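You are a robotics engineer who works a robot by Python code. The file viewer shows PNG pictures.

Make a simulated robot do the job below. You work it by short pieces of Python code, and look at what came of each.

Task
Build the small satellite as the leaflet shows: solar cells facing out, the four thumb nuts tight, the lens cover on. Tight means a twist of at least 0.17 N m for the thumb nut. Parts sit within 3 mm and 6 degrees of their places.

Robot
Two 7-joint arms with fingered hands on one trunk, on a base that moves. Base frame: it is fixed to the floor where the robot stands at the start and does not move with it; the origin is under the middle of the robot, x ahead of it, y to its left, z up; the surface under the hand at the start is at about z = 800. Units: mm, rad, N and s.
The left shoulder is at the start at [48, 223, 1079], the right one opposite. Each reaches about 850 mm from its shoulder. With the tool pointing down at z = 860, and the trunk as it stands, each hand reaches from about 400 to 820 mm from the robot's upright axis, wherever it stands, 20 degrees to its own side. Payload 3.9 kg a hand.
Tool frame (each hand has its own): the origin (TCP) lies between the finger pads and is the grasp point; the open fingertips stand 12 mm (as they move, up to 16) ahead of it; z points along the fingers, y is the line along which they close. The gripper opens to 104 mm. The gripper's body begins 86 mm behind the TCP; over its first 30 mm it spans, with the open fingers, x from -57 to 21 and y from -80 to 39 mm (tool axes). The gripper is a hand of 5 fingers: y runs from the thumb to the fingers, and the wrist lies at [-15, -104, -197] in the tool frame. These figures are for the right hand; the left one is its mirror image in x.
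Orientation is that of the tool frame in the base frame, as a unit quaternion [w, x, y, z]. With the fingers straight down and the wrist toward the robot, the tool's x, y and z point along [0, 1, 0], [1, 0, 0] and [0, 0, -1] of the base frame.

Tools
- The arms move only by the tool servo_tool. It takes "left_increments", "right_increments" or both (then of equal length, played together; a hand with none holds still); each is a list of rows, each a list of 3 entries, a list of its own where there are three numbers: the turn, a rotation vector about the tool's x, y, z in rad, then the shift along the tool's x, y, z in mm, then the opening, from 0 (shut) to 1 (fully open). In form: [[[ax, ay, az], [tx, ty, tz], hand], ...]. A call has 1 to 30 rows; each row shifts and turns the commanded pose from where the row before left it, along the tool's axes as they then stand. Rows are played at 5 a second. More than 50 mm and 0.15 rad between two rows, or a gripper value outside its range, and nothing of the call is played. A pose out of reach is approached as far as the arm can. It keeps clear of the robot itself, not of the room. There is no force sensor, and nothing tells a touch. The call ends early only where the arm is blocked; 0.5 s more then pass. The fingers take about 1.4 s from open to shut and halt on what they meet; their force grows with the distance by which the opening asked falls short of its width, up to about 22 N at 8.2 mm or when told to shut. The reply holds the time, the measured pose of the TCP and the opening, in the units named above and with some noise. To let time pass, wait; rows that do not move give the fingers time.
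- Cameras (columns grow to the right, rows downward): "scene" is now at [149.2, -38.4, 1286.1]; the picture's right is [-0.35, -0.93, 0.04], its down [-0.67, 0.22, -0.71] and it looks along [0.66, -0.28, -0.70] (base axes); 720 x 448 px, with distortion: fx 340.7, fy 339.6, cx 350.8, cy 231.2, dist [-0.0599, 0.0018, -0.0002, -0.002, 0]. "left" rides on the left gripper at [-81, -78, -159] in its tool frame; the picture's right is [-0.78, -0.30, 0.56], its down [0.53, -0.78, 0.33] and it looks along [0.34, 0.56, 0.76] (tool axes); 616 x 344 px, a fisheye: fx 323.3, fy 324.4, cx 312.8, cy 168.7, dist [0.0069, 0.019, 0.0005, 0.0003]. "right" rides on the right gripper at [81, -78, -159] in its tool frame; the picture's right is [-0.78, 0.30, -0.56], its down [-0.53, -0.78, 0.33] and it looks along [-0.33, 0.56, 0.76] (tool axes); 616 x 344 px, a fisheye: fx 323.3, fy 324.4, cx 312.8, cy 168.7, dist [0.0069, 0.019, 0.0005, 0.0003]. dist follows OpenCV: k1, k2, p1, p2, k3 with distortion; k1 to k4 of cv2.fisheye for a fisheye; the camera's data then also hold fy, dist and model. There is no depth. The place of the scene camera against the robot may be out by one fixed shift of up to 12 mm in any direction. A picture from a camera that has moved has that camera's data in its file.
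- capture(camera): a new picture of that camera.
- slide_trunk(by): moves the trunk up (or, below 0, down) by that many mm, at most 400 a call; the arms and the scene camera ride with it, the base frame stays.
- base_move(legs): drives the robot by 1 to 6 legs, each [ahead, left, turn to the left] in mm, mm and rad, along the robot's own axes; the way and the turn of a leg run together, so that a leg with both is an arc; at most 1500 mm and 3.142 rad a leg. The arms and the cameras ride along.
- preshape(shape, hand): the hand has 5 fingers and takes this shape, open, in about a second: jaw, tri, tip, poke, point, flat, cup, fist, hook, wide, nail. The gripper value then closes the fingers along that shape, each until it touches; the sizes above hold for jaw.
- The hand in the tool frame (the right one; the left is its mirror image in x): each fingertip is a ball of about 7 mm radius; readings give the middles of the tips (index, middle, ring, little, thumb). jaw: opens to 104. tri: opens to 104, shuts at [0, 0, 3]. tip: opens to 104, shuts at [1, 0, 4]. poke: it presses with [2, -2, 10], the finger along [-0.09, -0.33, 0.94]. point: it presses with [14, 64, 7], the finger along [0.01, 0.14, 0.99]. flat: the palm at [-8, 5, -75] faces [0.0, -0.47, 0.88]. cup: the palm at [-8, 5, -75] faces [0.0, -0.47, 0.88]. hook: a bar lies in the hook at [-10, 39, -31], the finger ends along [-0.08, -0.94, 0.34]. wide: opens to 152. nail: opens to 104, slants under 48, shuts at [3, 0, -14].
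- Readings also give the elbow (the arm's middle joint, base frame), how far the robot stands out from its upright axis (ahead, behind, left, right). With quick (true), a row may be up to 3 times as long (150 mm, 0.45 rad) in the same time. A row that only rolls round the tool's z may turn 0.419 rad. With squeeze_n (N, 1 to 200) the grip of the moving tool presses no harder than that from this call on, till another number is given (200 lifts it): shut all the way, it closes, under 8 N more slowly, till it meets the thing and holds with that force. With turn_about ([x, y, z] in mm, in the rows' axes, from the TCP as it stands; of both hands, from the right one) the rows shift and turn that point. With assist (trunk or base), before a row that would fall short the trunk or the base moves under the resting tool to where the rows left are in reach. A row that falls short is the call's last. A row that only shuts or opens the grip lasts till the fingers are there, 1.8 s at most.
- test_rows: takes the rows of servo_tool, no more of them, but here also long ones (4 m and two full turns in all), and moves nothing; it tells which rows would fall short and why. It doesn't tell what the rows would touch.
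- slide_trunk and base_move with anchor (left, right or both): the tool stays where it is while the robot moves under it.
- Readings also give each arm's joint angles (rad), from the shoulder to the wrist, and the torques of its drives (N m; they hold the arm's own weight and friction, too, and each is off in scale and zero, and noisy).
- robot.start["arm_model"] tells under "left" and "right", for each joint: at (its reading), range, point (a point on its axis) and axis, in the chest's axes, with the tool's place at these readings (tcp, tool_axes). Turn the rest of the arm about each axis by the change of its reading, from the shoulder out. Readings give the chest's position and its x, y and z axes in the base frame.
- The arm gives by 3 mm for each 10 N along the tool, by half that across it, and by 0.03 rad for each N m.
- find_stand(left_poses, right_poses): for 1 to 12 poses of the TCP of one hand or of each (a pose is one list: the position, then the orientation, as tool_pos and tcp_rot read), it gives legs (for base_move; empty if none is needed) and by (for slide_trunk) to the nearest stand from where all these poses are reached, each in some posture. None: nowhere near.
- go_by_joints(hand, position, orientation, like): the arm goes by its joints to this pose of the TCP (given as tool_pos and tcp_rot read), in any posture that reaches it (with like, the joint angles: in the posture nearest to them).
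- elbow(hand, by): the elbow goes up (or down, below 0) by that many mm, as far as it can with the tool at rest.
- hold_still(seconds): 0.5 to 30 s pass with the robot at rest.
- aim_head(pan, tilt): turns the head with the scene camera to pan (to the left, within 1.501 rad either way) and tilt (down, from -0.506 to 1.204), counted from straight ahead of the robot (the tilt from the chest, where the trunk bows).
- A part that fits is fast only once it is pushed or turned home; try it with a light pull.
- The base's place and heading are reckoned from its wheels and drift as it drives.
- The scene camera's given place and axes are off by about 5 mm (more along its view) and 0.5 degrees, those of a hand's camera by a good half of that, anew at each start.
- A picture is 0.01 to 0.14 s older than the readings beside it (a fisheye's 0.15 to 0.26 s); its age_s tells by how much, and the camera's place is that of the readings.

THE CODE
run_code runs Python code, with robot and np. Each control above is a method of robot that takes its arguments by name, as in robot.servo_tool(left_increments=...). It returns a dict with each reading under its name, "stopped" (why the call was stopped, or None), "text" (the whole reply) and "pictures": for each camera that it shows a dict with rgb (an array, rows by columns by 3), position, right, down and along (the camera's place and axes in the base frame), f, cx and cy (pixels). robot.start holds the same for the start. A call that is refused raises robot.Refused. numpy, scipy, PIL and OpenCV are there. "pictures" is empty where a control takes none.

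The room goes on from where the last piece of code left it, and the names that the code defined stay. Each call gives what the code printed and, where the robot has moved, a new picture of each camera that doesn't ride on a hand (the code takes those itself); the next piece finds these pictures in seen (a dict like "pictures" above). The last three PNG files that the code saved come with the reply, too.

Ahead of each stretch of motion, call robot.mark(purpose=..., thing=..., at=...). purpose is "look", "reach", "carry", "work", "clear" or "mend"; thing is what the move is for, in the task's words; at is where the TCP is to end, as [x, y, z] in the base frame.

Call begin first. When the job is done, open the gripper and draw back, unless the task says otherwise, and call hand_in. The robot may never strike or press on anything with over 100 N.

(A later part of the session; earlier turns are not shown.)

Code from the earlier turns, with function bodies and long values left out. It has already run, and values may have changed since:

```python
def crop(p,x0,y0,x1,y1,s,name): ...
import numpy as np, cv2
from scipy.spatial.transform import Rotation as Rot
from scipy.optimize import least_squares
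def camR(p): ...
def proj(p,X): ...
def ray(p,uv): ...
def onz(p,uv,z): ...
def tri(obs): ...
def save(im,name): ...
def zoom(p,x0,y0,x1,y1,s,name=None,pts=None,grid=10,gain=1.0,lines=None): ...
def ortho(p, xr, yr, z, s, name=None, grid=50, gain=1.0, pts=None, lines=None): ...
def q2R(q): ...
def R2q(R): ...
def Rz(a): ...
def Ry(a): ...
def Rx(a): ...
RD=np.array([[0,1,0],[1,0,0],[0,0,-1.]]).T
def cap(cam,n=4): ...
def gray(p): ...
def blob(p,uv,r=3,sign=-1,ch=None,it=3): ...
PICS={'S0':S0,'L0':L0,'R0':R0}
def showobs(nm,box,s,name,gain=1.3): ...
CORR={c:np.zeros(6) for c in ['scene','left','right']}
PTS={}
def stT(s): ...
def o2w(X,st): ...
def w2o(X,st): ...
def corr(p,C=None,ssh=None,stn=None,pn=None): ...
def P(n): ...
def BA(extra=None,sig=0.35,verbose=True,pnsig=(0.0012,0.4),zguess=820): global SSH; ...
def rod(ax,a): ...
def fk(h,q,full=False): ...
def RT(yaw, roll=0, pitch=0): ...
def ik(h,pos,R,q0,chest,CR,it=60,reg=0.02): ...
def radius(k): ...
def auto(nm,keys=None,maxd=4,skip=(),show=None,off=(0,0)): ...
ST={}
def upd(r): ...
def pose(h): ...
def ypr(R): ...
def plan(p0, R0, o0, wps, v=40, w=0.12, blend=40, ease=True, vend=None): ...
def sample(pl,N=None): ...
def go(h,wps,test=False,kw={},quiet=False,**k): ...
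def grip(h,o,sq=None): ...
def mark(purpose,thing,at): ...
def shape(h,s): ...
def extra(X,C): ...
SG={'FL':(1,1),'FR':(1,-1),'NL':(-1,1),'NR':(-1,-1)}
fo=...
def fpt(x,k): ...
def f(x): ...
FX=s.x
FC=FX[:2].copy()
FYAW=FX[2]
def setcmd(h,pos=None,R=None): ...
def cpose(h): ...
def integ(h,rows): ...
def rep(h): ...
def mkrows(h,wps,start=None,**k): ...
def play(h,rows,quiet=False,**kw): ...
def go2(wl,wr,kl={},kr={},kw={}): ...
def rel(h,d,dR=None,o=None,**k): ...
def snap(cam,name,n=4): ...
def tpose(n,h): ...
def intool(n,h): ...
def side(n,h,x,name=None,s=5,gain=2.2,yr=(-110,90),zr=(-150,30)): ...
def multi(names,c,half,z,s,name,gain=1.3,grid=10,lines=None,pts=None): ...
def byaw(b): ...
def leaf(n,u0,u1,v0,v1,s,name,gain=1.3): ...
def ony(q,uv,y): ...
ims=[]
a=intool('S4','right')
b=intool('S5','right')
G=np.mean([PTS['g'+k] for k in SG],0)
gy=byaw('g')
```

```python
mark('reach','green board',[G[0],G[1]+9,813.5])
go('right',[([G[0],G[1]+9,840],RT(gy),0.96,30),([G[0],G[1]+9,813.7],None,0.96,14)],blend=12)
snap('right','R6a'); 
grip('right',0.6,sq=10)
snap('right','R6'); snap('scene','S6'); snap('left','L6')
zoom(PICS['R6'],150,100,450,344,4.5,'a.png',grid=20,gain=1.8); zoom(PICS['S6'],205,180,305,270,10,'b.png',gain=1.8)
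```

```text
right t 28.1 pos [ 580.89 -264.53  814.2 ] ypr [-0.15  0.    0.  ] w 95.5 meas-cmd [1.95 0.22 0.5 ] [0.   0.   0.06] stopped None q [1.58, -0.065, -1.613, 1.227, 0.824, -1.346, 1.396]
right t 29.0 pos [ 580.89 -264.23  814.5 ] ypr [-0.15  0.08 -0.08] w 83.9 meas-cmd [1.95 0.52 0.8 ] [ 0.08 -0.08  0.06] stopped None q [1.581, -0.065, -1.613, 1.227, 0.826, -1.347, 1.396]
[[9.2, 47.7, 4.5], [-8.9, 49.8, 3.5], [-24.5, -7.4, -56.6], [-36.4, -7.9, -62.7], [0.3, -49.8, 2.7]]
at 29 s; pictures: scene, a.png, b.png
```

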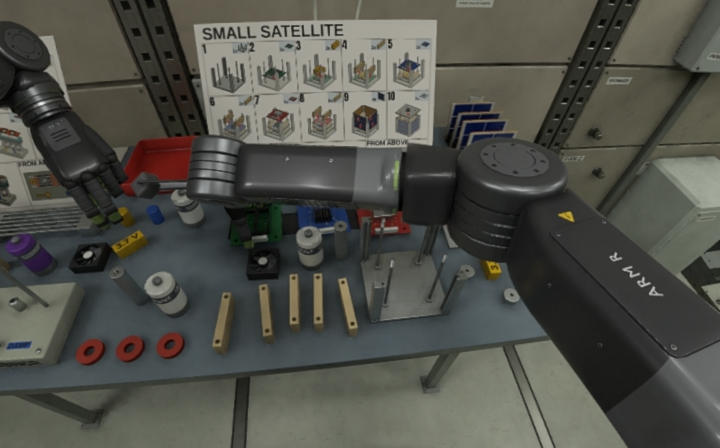

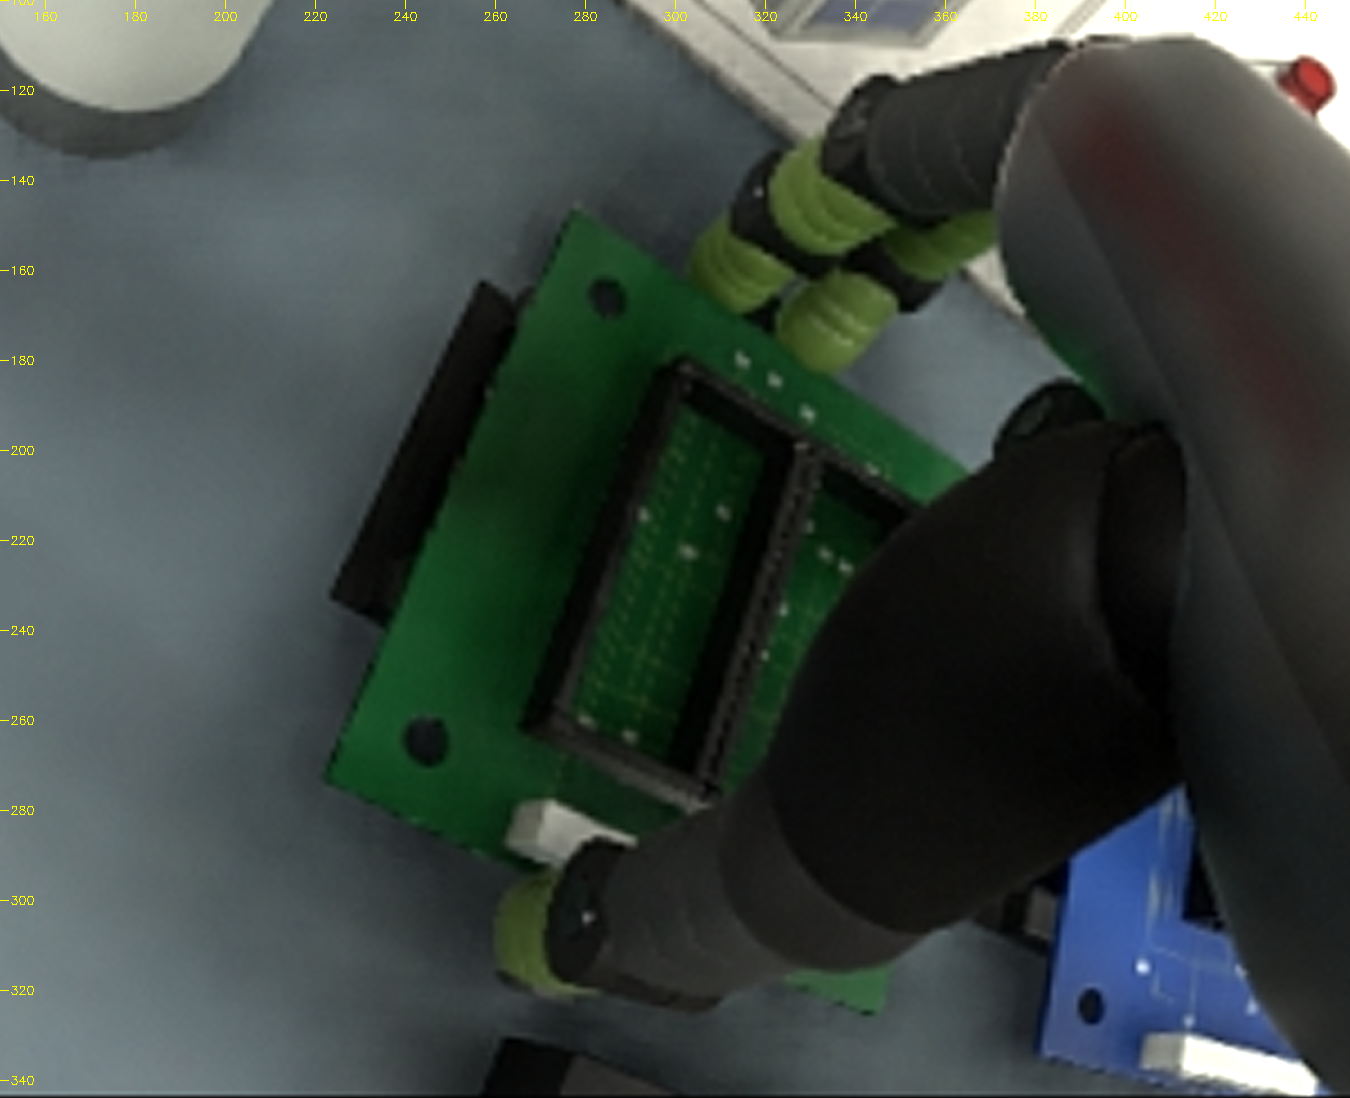

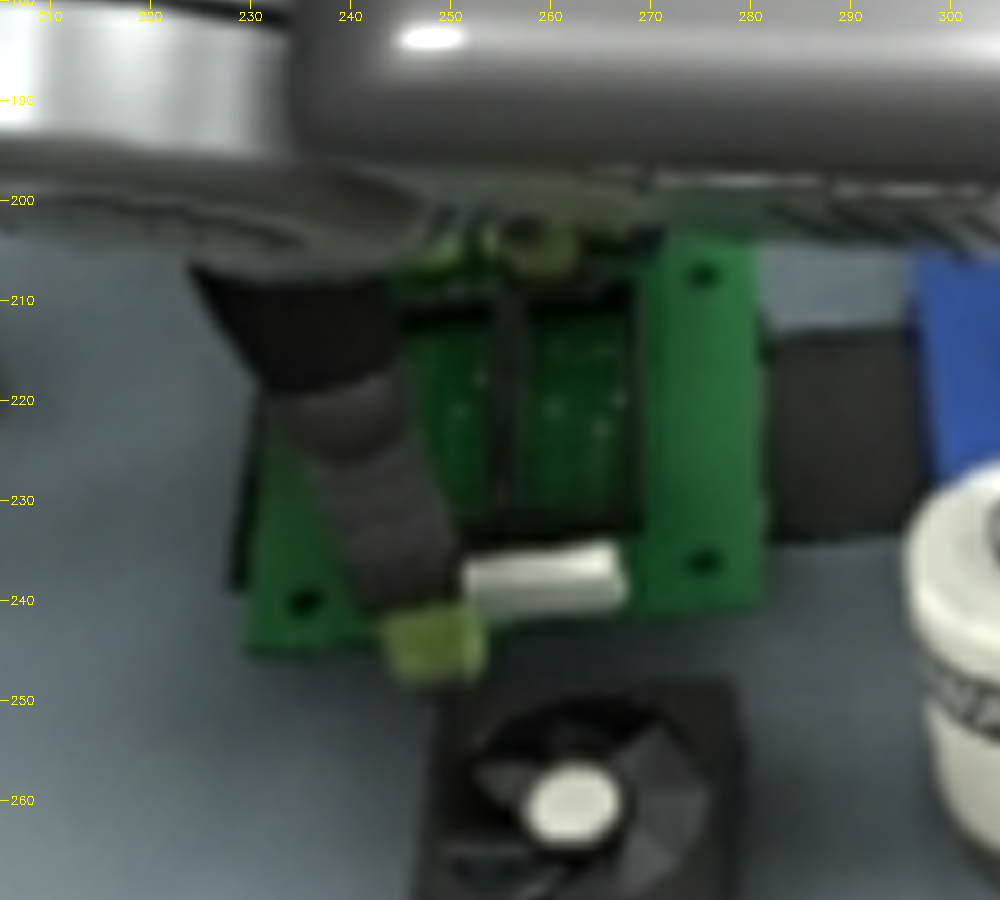

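```python
def refit_frame():
    global FX,FC,FYAW
    def f(x): return np.concatenate([proj(P(n),fpt(x,k))-uv for n,o in fo.items() for k,uv in o.items()])
    s=least_squares(f,FX,loss='soft_l1',f_scale=0.4); FX=s.x; FC=FX[:2].copy(); FYAW=FX[2]; print('frame',FX,np.sqrt((s.fun**2).mean()))
refit_frame()
mark('carry','green board',[FC[0],FC[1]+9,865])
go('right',[([G[0],G[1]+9,850],None,None,20)],quiet=True)
snap('right','R7'); print(ST['right_grip_width'],ST['right_fingertips'])
zoom(PICS['R7'],150,100,450,344,4.5,'a.png',grid=20,gain=1.8)
```

```text
frame [ 428.59 -507.17   -0.11  808.8   921.91  901.33   59.61] 0.40767504826745593
83.0 [[9.2, 47.7, 4.5], [-9.4, 47.7, 4.2], [-24.7, -5.4, -64.9], [-36.8, -6.2, -70.8], [-0.4, -48.7, 2.7]]
at 30 s; pictures: scene, a.png
```

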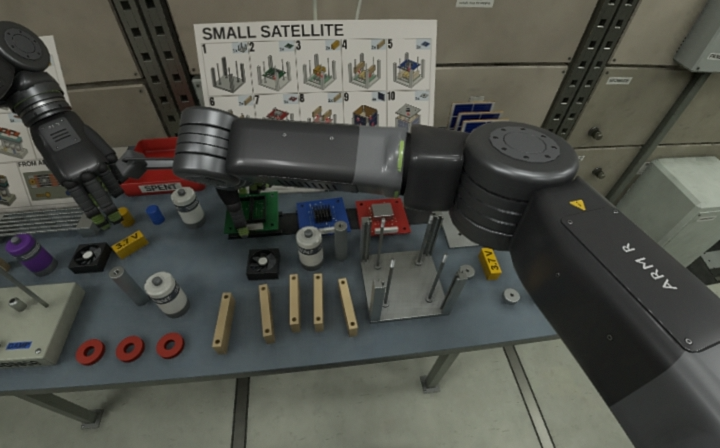

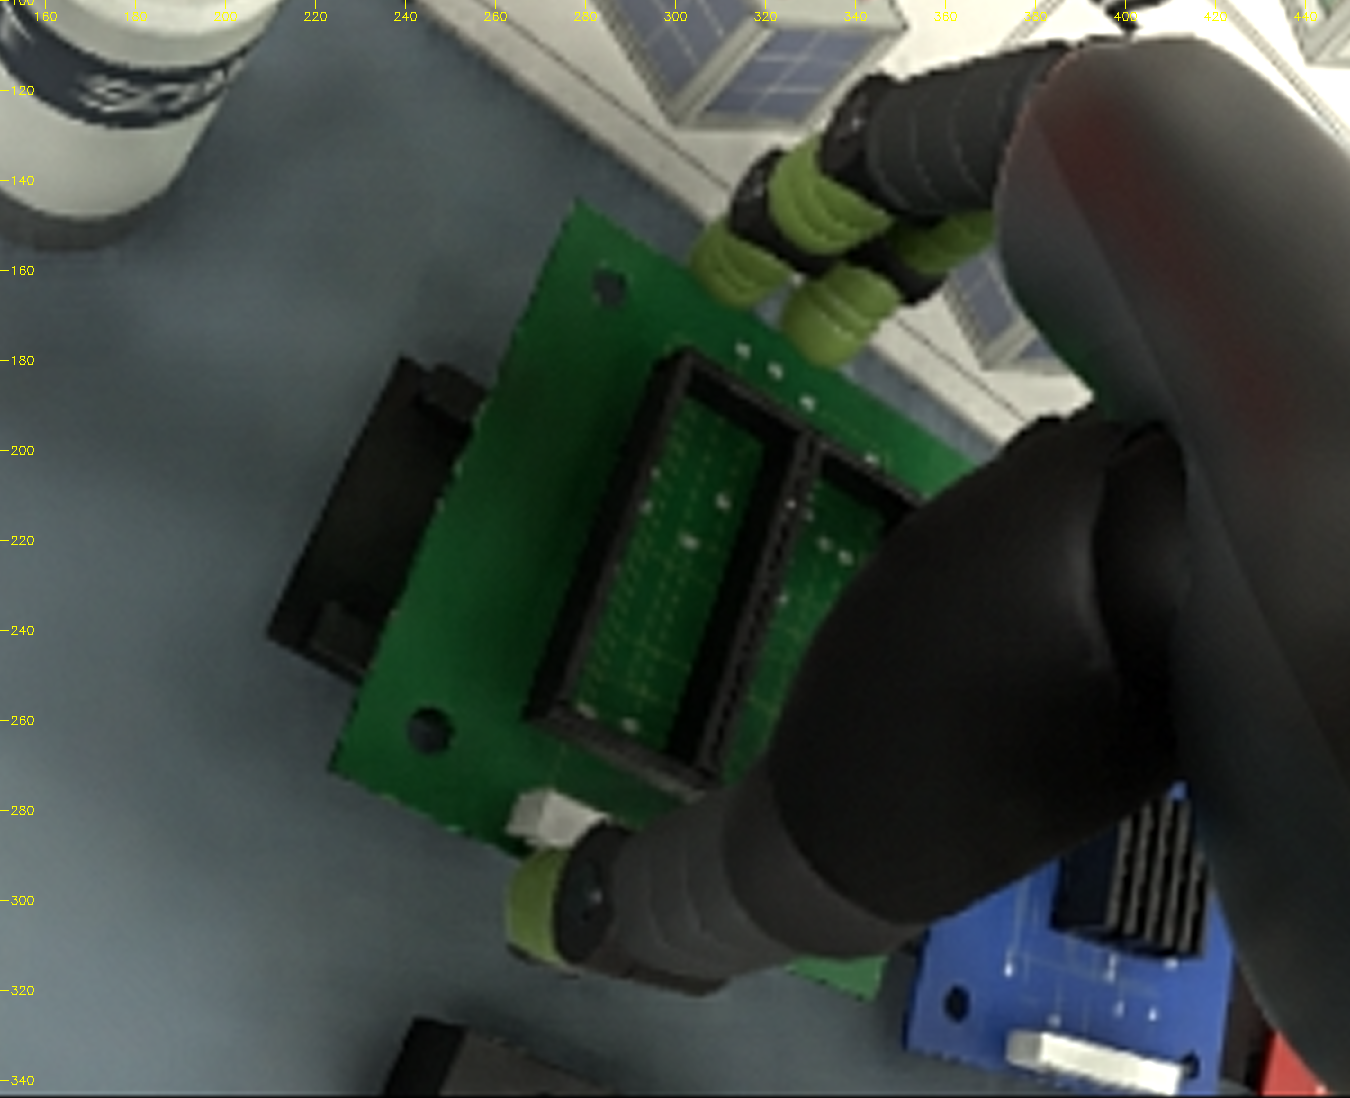

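```python
go('right',[([G[0]-15,G[1]-5,950],),([FC[0],FC[1]+9,955],RT(FYAW)),([FC[0],FC[1]+9,938],None,None,15)],blend=40)
def settle(h='right',s=0.5):
    upd(robot.hold_still(seconds=s)); rep(h)
settle()
snap('right','R8'); snap('scene','S8'); snap('left','L8')
print(ST['right_fingertips'])
zoom(PICS['R8'],150,100,450,344,4.5,'a.png',grid=20,gain=1.8); zoom(PICS['S8'],340,170,480,330,7,'b.png',gain=1.8); zoom(PICS['L8'],60,20,260,200,6,'c.png',gain=1.5)
```

```text
right t 33.2 pos [ 427.53 -498.06  938.1 ] ypr [ 0.01  0.   -0.16] w 61.5 meas-cmd [-1.06  0.11  0.1 ] [-0.   -0.16  0.12] stopped None q [1.731, 0.74, -1.381, 2.306, 1.072, -1.688, 1.492]
right t 33.7 pos [ 428.03 -497.96  937.6 ] ypr [-0.15  0.    0.  ] w 61.5 meas-cmd [-0.56  0.21 -0.4 ] [ 0.    0.   -0.05] stopped None q [1.73, 0.738, -1.381, 2.306, 1.07, -1.688, 1.492]
[[8.9, 37.9, 4.4], [-8.5, 38.2, 3.7], [-24.5, -6.5, -55.3], [-36.0, -9.2, -62.4], [-0.2, -39.2, 3.4]]
at 34 s; pictures: scene, a.png, b.png, c.png
```

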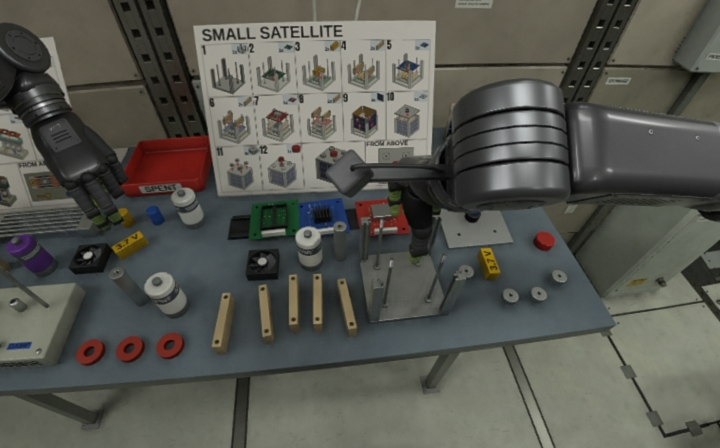

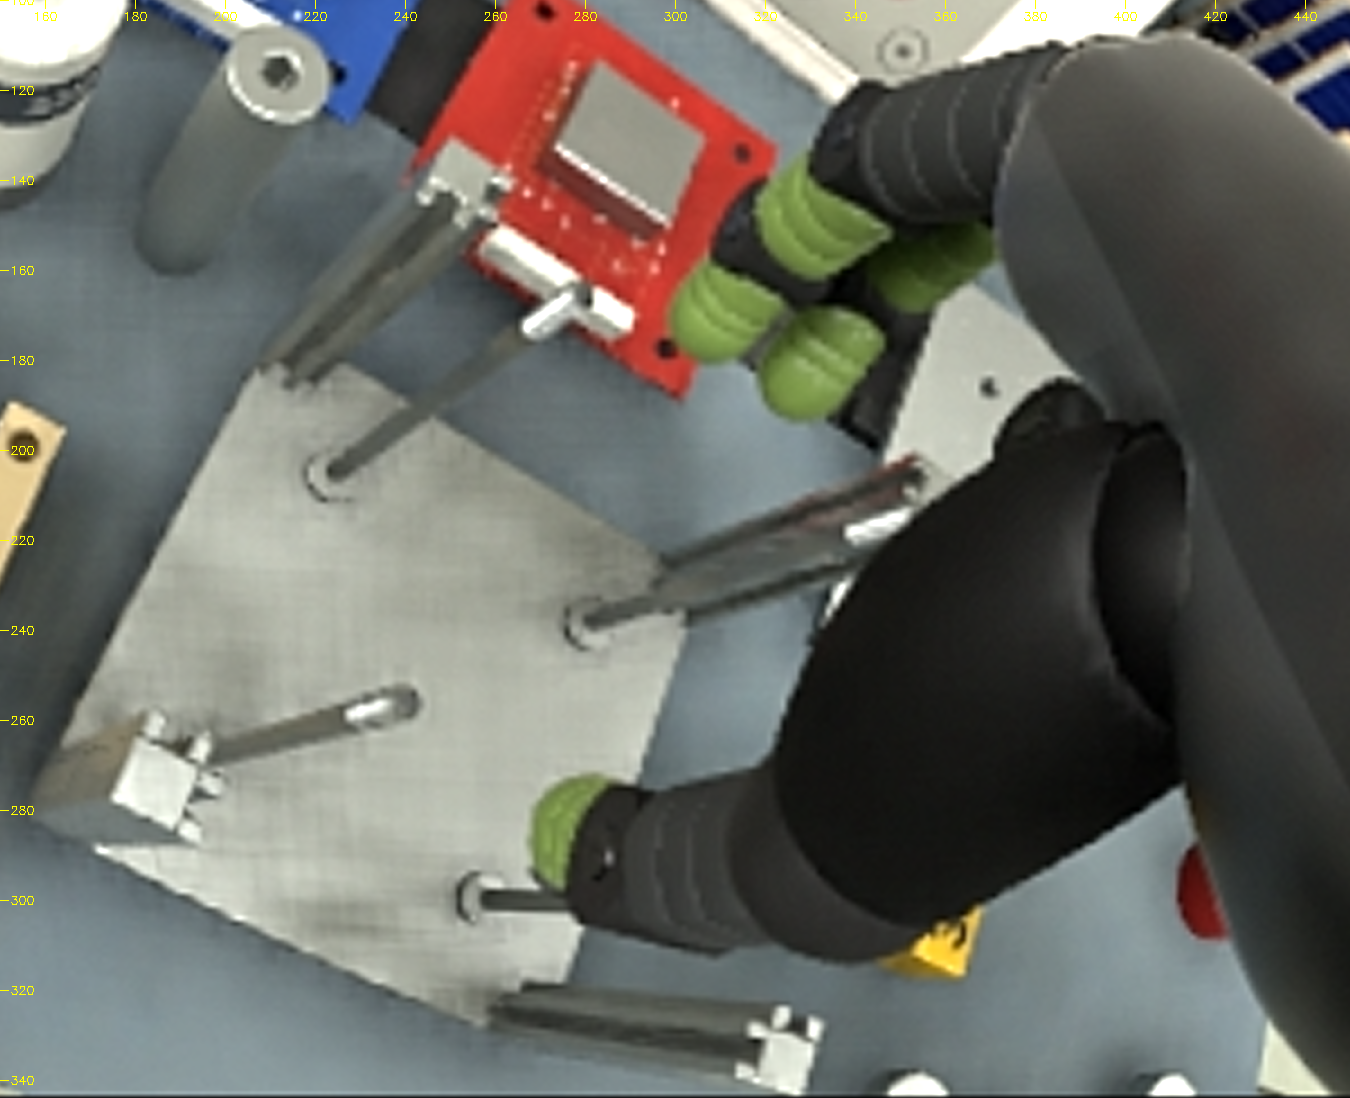

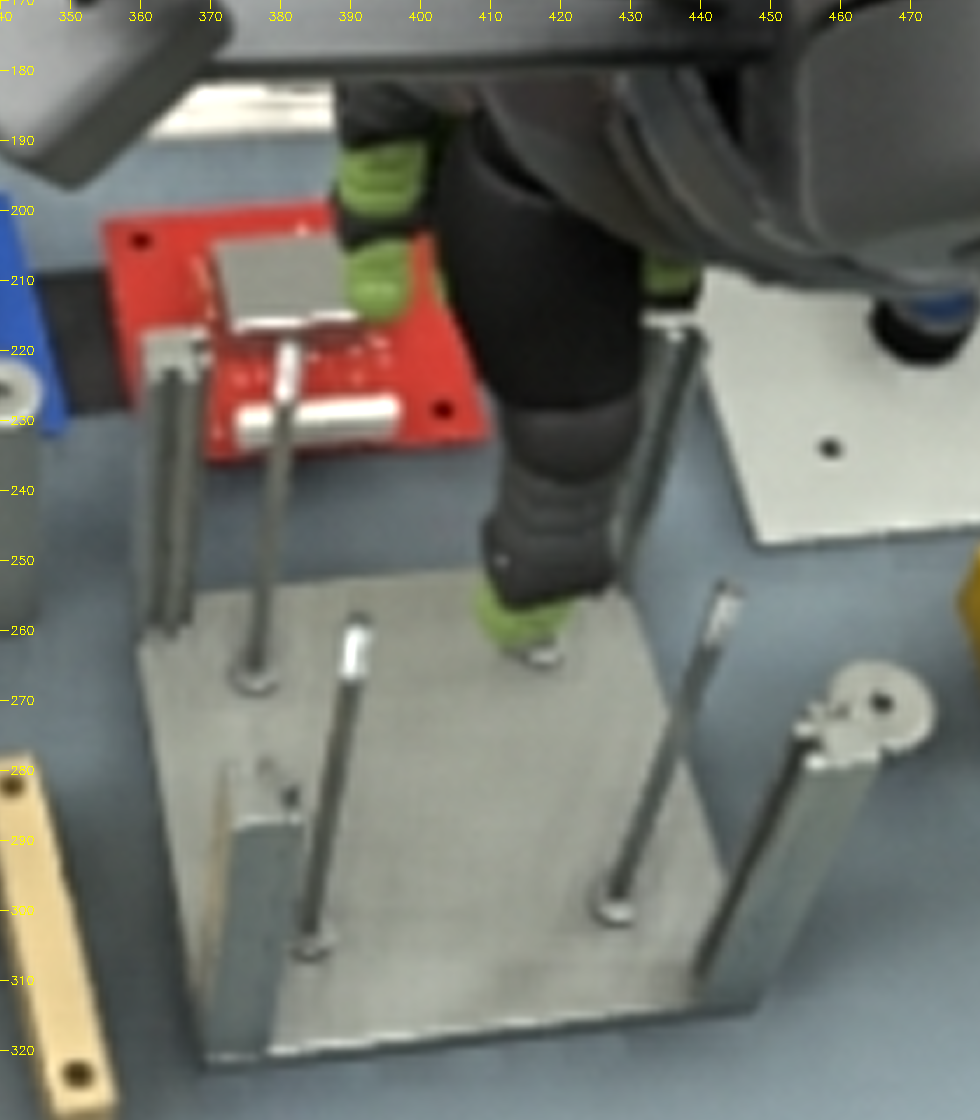

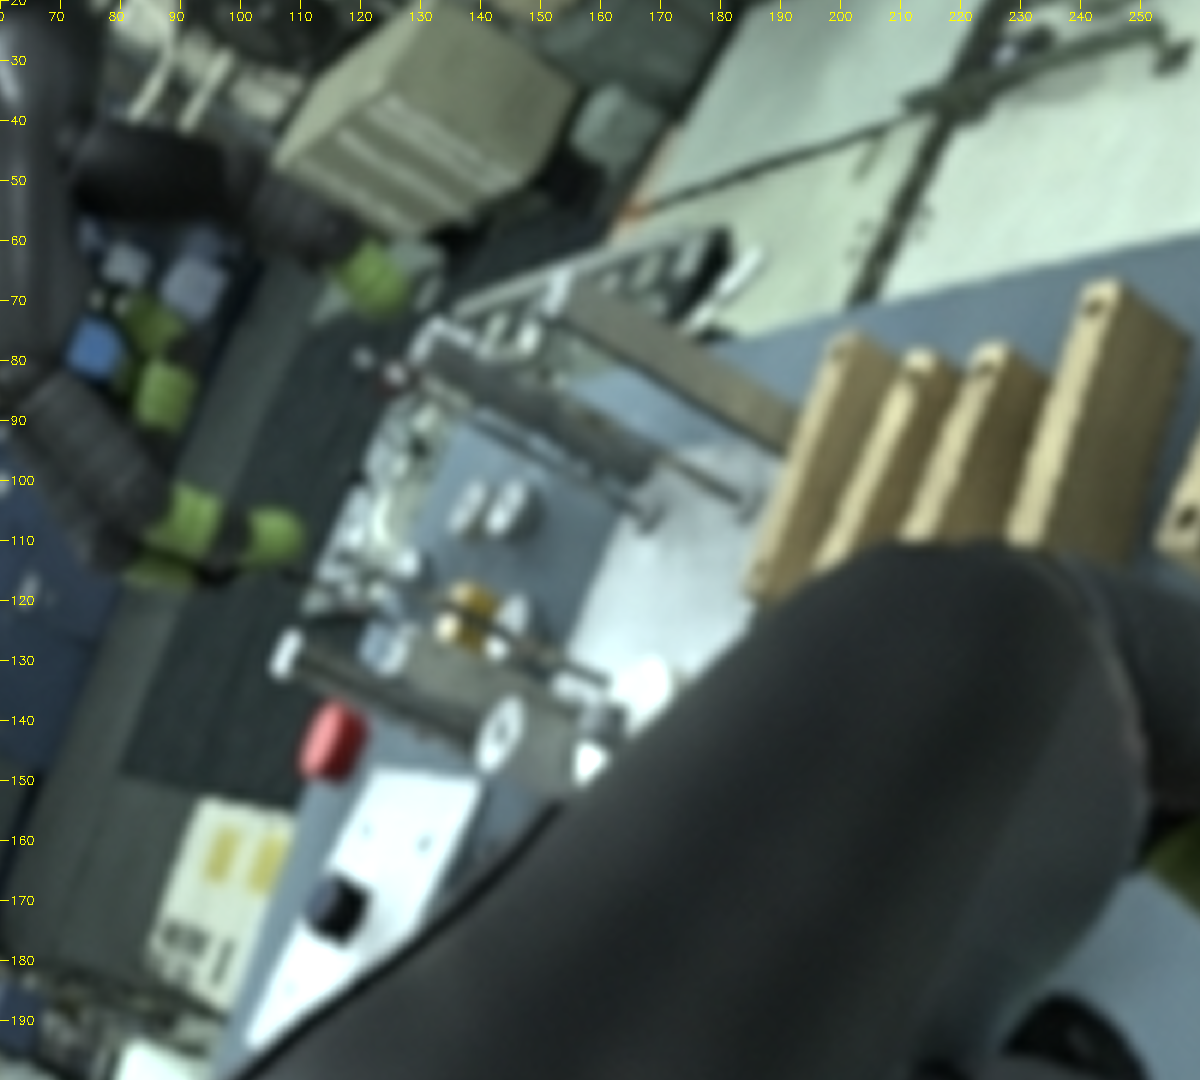

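```python
ortho(P('S8'),(440,660),(-560,-190),810,4.5,'a.png',grid=20,gain=1.6,pts=[PTS[k] for k in PTS if k[0] in 'gbr' or k=='fan1'])
ortho(P('R8'),(440,660),(-560,-190),810,4.5,'b.png',grid=20,gain=1.6,pts=[PTS[k] for k in PTS if k[0] in 'gbr' or k=='fan1'])
zoom(PICS['R8'],0,0,260,180,6,'c.png',gain=1.6)
```

```text
at 34 s; pictures: a.png, b.png, c.png
```

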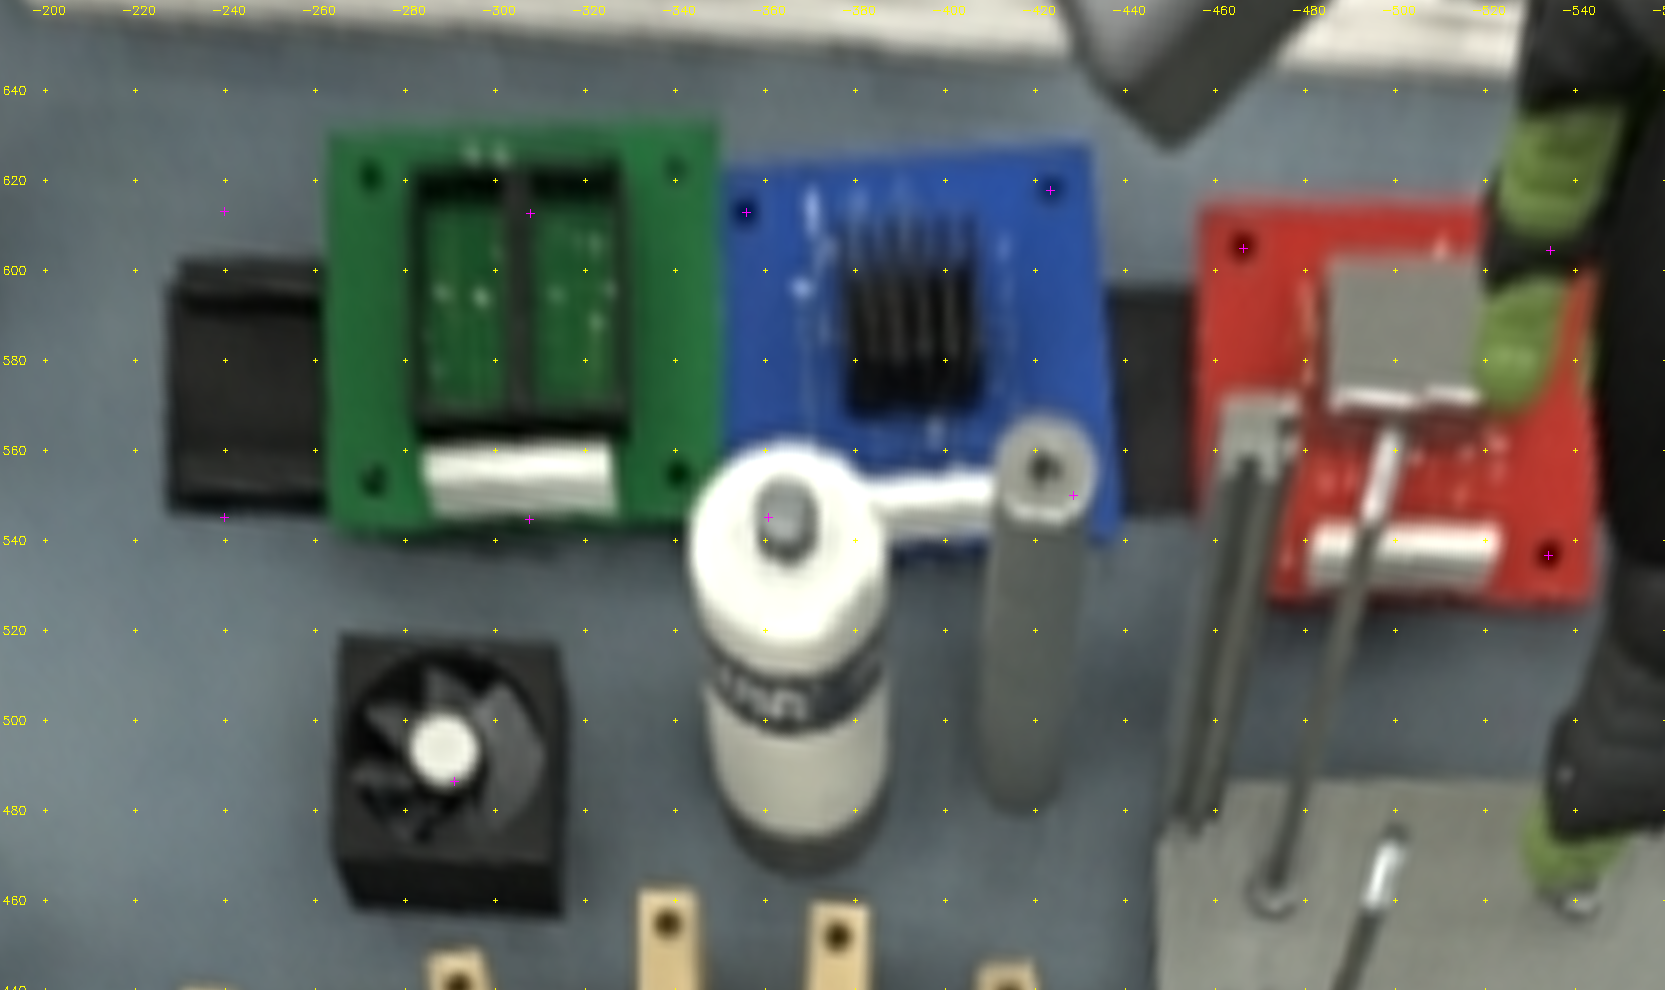

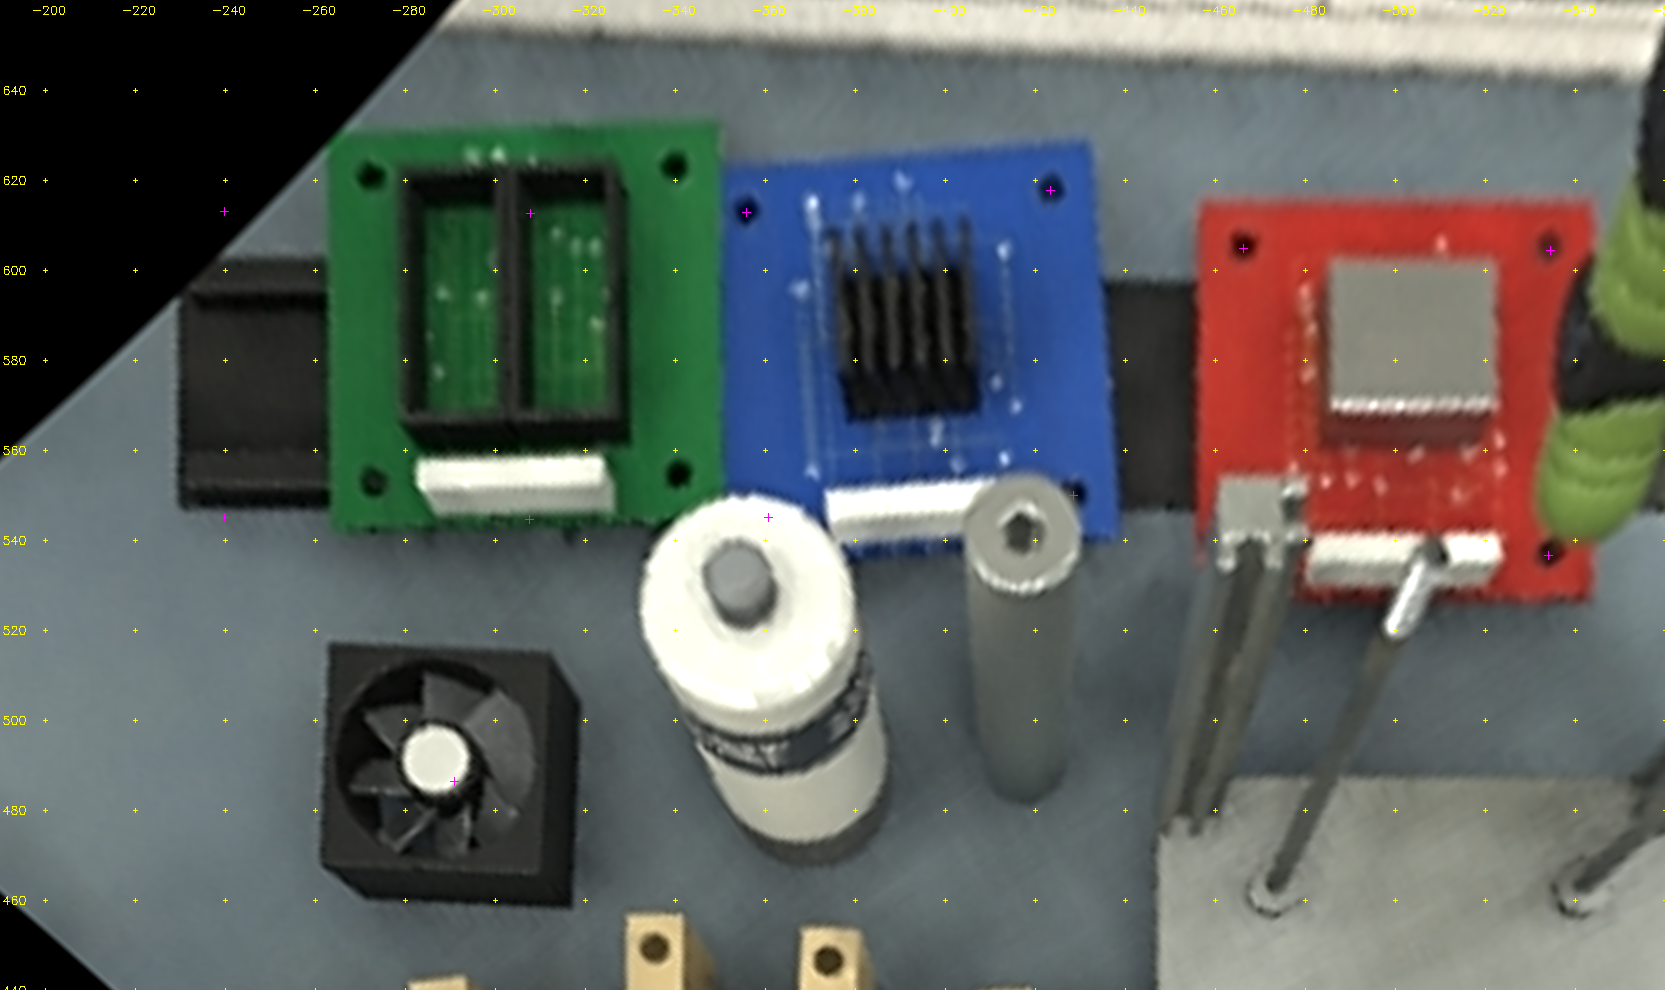

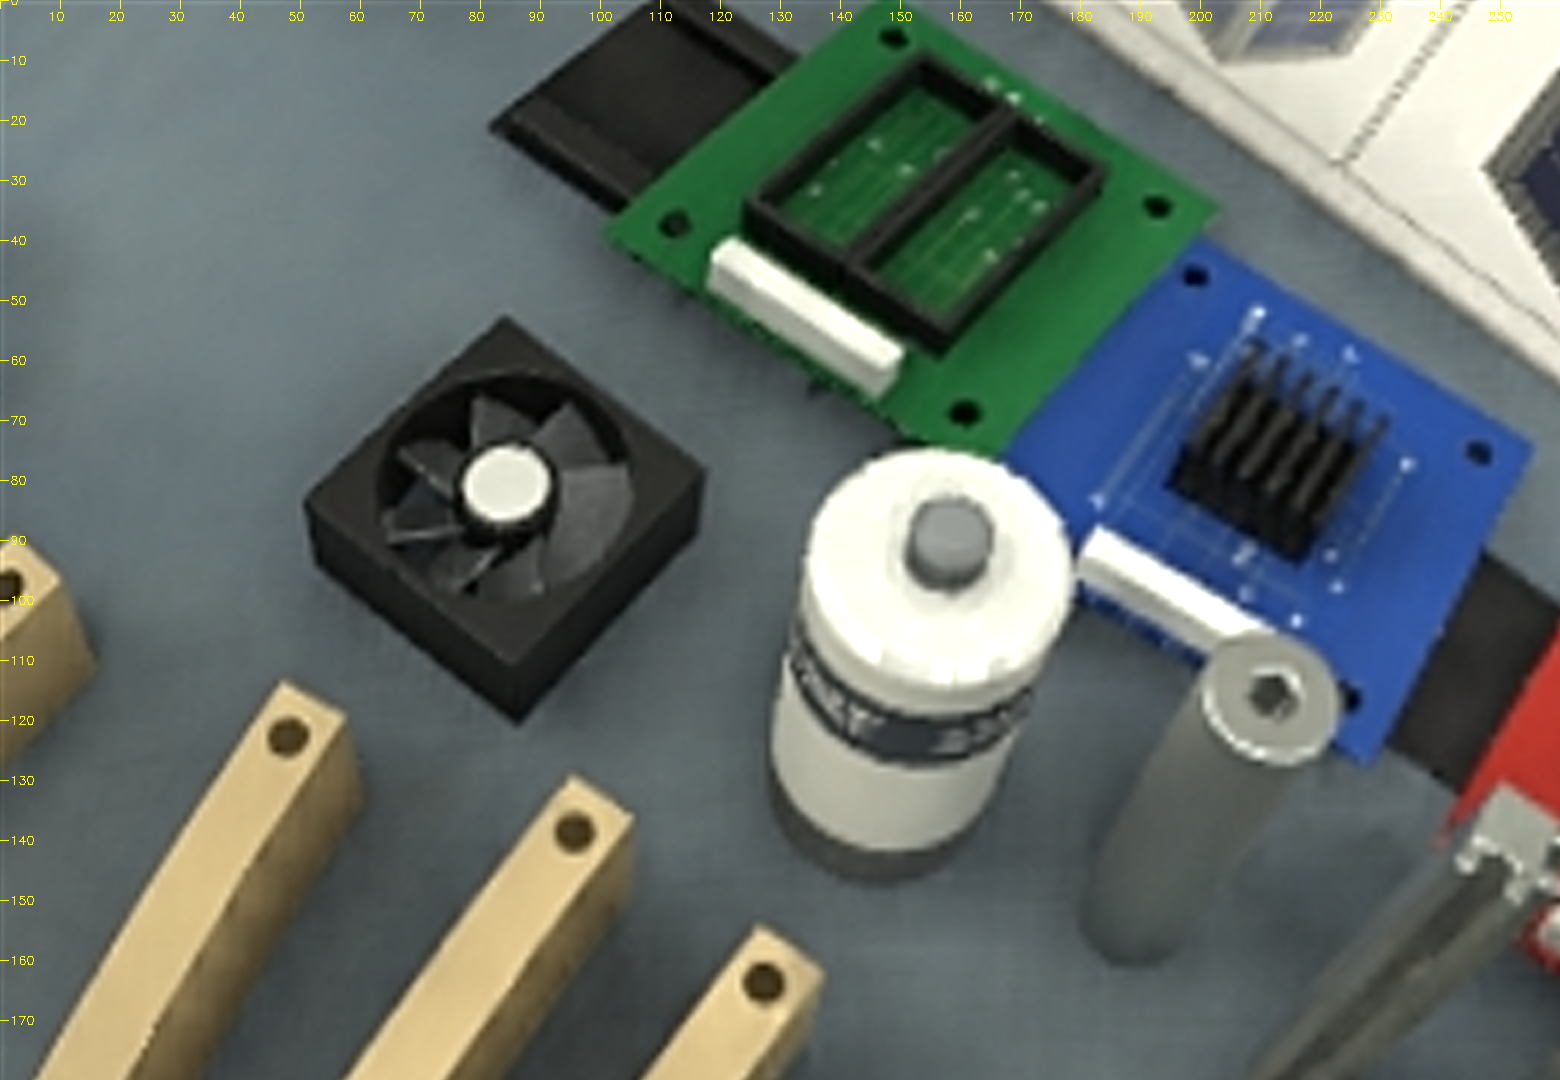

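```python
lib9=r'''
def fitpose(model,views,x0,prior=None,sig=0.3):
    # views: list of (camera dict, {key:uv}); x = position, rotation vector
    def f(x):
        R=Rot.from_rotvec(x[3:]).as_matrix(); r=[]
        for q,o in views:
            ks=list(o); r.append(((proj(q,np.array([model[k] for k in ks])@R.T+x[:3])-np.array([o[k] for k in ks]))/sig).ravel())
        if prior is not None: r.append((x-x0)/prior)
        return np.concatenate(r)
    s=least_squares(f,np.array(x0,float),loss='soft_l1',f_scale=2,x_scale=[1,1,1,.01,.01,.01])
    sd=np.sqrt(np.diag(np.linalg.inv(s.jac.T@s.jac)))
    n=sum(len(o) for q,o in views)*2
    return s.x[:3],Rot.from_rotvec(s.x[3:]).as_matrix(),np.sqrt((s.fun[:n]**2).mean())*sig,sd*[1,1,1,57.3,57.3,57.3],s.fun[:n].reshape(-1,2)*sig
def detect(q,model,t,R,keys,maxd=5):
    o={}
    for k in keys:
        X=R@np.array(model[k])+t; uv=proj(q,X); d=np.linalg.norm(X-q['position'])
        if k[0]=='h': b=blob(q,uv,max(2.5,3*1.45*q['f']/d),-1,ch=model.get('ch'))
        else: b=blob(q,uv,max(2.2,2.3*q['f']/d),1)
        if b is not None and np.hypot(*(b-uv))<maxd: o[k]=b
    return o
'''
open('lib.py','a').write(lib9); exec(lib9)
MG={'h'+k:np.array([34.*s[0],34.*s[1],0]) for k,s in SG.items()}; MG['ch']=1
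MG.update({'c'+k:np.array([44.*s[0],44.*s[1],0]) for k,s in SG.items()})
for i,(px,py) in enumerate([(394,157),(447,156),(516,171),(441,368),(334,427),(413,440),(326,585),(358,698),(420,688),(605,345),(640,345),(563,446),(645,500),(670,440),(567,318)]):
    X=np.array([G[0]+55-py/9,G[1]+55-px/9,G[2]]); b=blob(PICS['R5'],proj(P('R5'),X),2.6,1); X=onz(P('R5'),b,G[2])
    MG['d%d'%i]=Rz(-gy)@(X-G)
ims=[]
for n in ['R6a','R6','R7']:
    q=P(n); t,R=G.copy(),Rz(gy)
    if n=='R7': t=G+[1,0,36]
    keys=['hFL','hNL','d0','d1','d2','d3','d4','d5','d7','d8','d9','d10','d11']
    for it in range(2):
        o=detect(q,MG,t,R,keys)
        t,R,rms,sd,res=fitpose(MG,[(q,o)],np.r_[t,Rot.from_matrix(R).as_rotvec()])
    tp,tR=tpose(n,'right')
    print(n,len(o),'rms',round(rms,2),'world',t,np.degrees(Rot.from_matrix(R).as_rotvec()),'in tool',tR.T@(t-tp),'sd',sd)
    ims.append(zoom(q,210,130,370,330,3.5,gain=2,pts=proj(q,np.array([MG[k] for k in MG if k!='ch'])@R.T+t),grid=20))
save(np.hstack(ims),'a.png')
```

```text
R6a 13 rms 0.35 world [ 579.76 -274.25  810.15] [-0.47  0.09 -0.11] in tool [-9.73 -1.11  4.05] sd [0.37 0.35 0.75 0.45 0.53 0.17]
R6 13 rms 0.31 world [ 576.41 -273.05  812.68] [-0.3  -0.83  0.78] in tool [-8.83 -4.46  1.8 ] sd [0.34 0.34 0.72 0.45 0.52 0.19]
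R7 10 rms 1.99 world [ 576.99 -269.35  853.42] [ 3.02 -1.53 -1.86] in tool [-5.72 -0.9  -2.83] sd [0.92 0.87 1.76 1.18 1.08 0.44]
at 34 s; pictures: a.png
```

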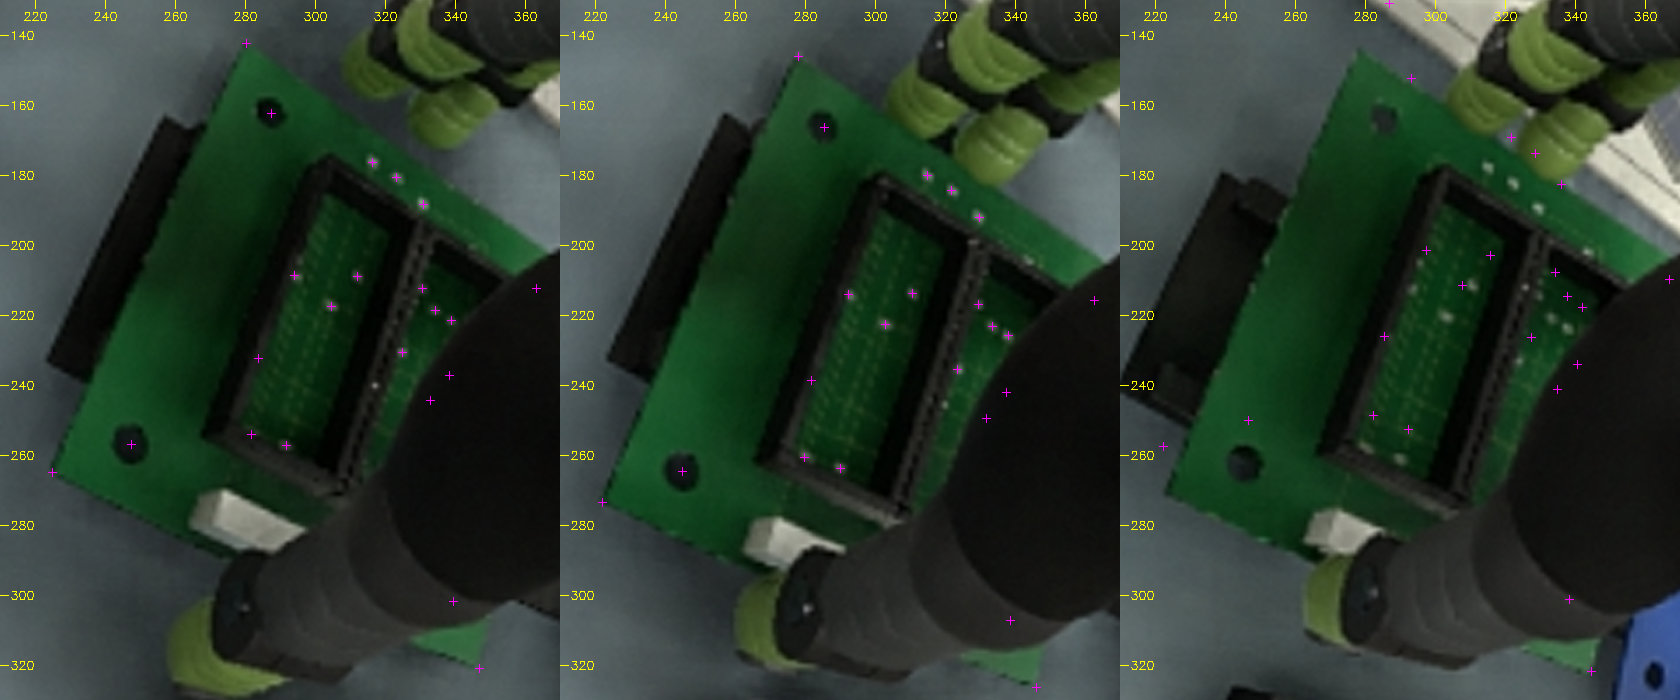

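```python
lib10=r'''
def handcam(h,n=None):
    ns=[k for k,p in PICS.items() if p['cam']==h and 'state' in p and h+'_tool_pos' in p['state']]
    ps=[];Rs=[]
    for k in ns:
        p=PICS[k]; s=p['state']; t=np.array(s[h+'_tool_pos']); R=q2R(s[h+'_tcp_rot'])
        ps.append(R.T@(p['position']-t)); Rs.append(R.T@camR(p))
    pos=np.median(ps,0); R=Rot.from_matrix(np.array(Rs)).mean().as_matrix(); C=CORR[h]
    pos=pos+R@C[3:]; R=R@Rot.from_rotvec(C[:3]).as_matrix()
    q=dict(PICS[n or ns[-1]]); q['position']=pos; q['right'],q['down'],q['along']=R.T
    return q
'''
open('lib.py','a').write(lib10); exec(lib10)
print(handcam('right')['position'])
ims=[]
cor={'R6a':{'cFL':(280.2,142.3),'cNL':(224.8,264.5),'cNR':(347,320.5)},'R6':{'cFL':(278.5,146.3),'cNL':(222,273),'cNR':(346,325.5)},'R7':{'cFL':(278,144.3),'cNL':(222.7,271),'cNR':(344.3,322)}}
for n in ['R6a','R6','R7']:
    q=handcam('right',n); t,R=np.array([-9,-2,3.]),RD.T
    keys=['hFL','hNL','d0','d1','d2','d3','d4','d5','d7','d8','d9','d10','d11']
    t,R,*_=fitpose(MG,[(q,cor[n])],np.r_[t,Rot.from_matrix(R).as_rotvec()],prior=np.array([3,3,3,.02,.02,.02]))
    for it in range(2):
        o=detect(q,MG,t,R,keys,3); o.update(cor[n])
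        t,R,rms,sd,res=fitpose(MG,[(q,o)],np.r_[t,Rot.from_matrix(R).as_rotvec()])
    print(n,len(o),'rms',round(rms,2),'in tool',t,ypr(RD@R@RD),'sd',sd,'edge far',R@[44,9,0]+t,'edge near',R@[-44,9,0]+t,PICS[n]['state']['right_fingertips'])
    ims.append(zoom(q,210,130,370,330,3.5,gain=2,pts=proj(q,np.array([MG[k] for k in MG if k!='ch'])@R.T+t),grid=20))
save(np.hstack(ims),'a.png')
side('L8','right',5,'b.png',zr=(-150,30),yr=(-110,90),s=5,gain=2.5)
```

```text
[  80.07  -81.75 -162.75]
R6a 16 rms 0.33 in tool [-9.78 -0.25  4.37] [ 0.01 -0.67  0.19] sd [0.18 0.19 0.36 0.25 0.3  0.34] edge far [-0.77 43.75  4.63] edge near [ -0.79 -44.25   4.33] [[8.9, 57.0, 2.9], [-8.5, 56.7, 4.2], [-24.8, -7.9, -55.1], [-37.1, -8.0, -61.8], [0.5, -58.0, 2.8]]
R6 16 rms 0.31 in tool [-9.77 -4.26  3.86] [ 0.88 -0.72 -1.19] sd [0.18 0.18 0.36 0.25 0.32 0.36] edge far [-0.09 39.59  3.06] edge near [ -1.46 -48.38   4.89] [[9.2, 47.7, 4.5], [-8.9, 49.8, 3.5], [-24.5, -7.4, -56.6], [-36.4, -7.9, -62.7], [0.3, -49.8, 2.7]]
R7 16 rms 0.4 in tool [-9.99 -2.11  5.42] [ 1.44 -0.07 -2.43] sd [0.18 0.18 0.35 0.27 0.32 0.39] edge far [ 0.11 41.61  3.57] edge near [ -2.1  -46.28   7.3 ] [[9.2, 47.7, 4.5], [-9.4, 47.7, 4.2], [-24.7, -5.4, -64.9], [-36.8, -6.2, -70.8], [-0.4, -48.7, 2.7]]
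at 34 s; pictures: a.png, b.png
```

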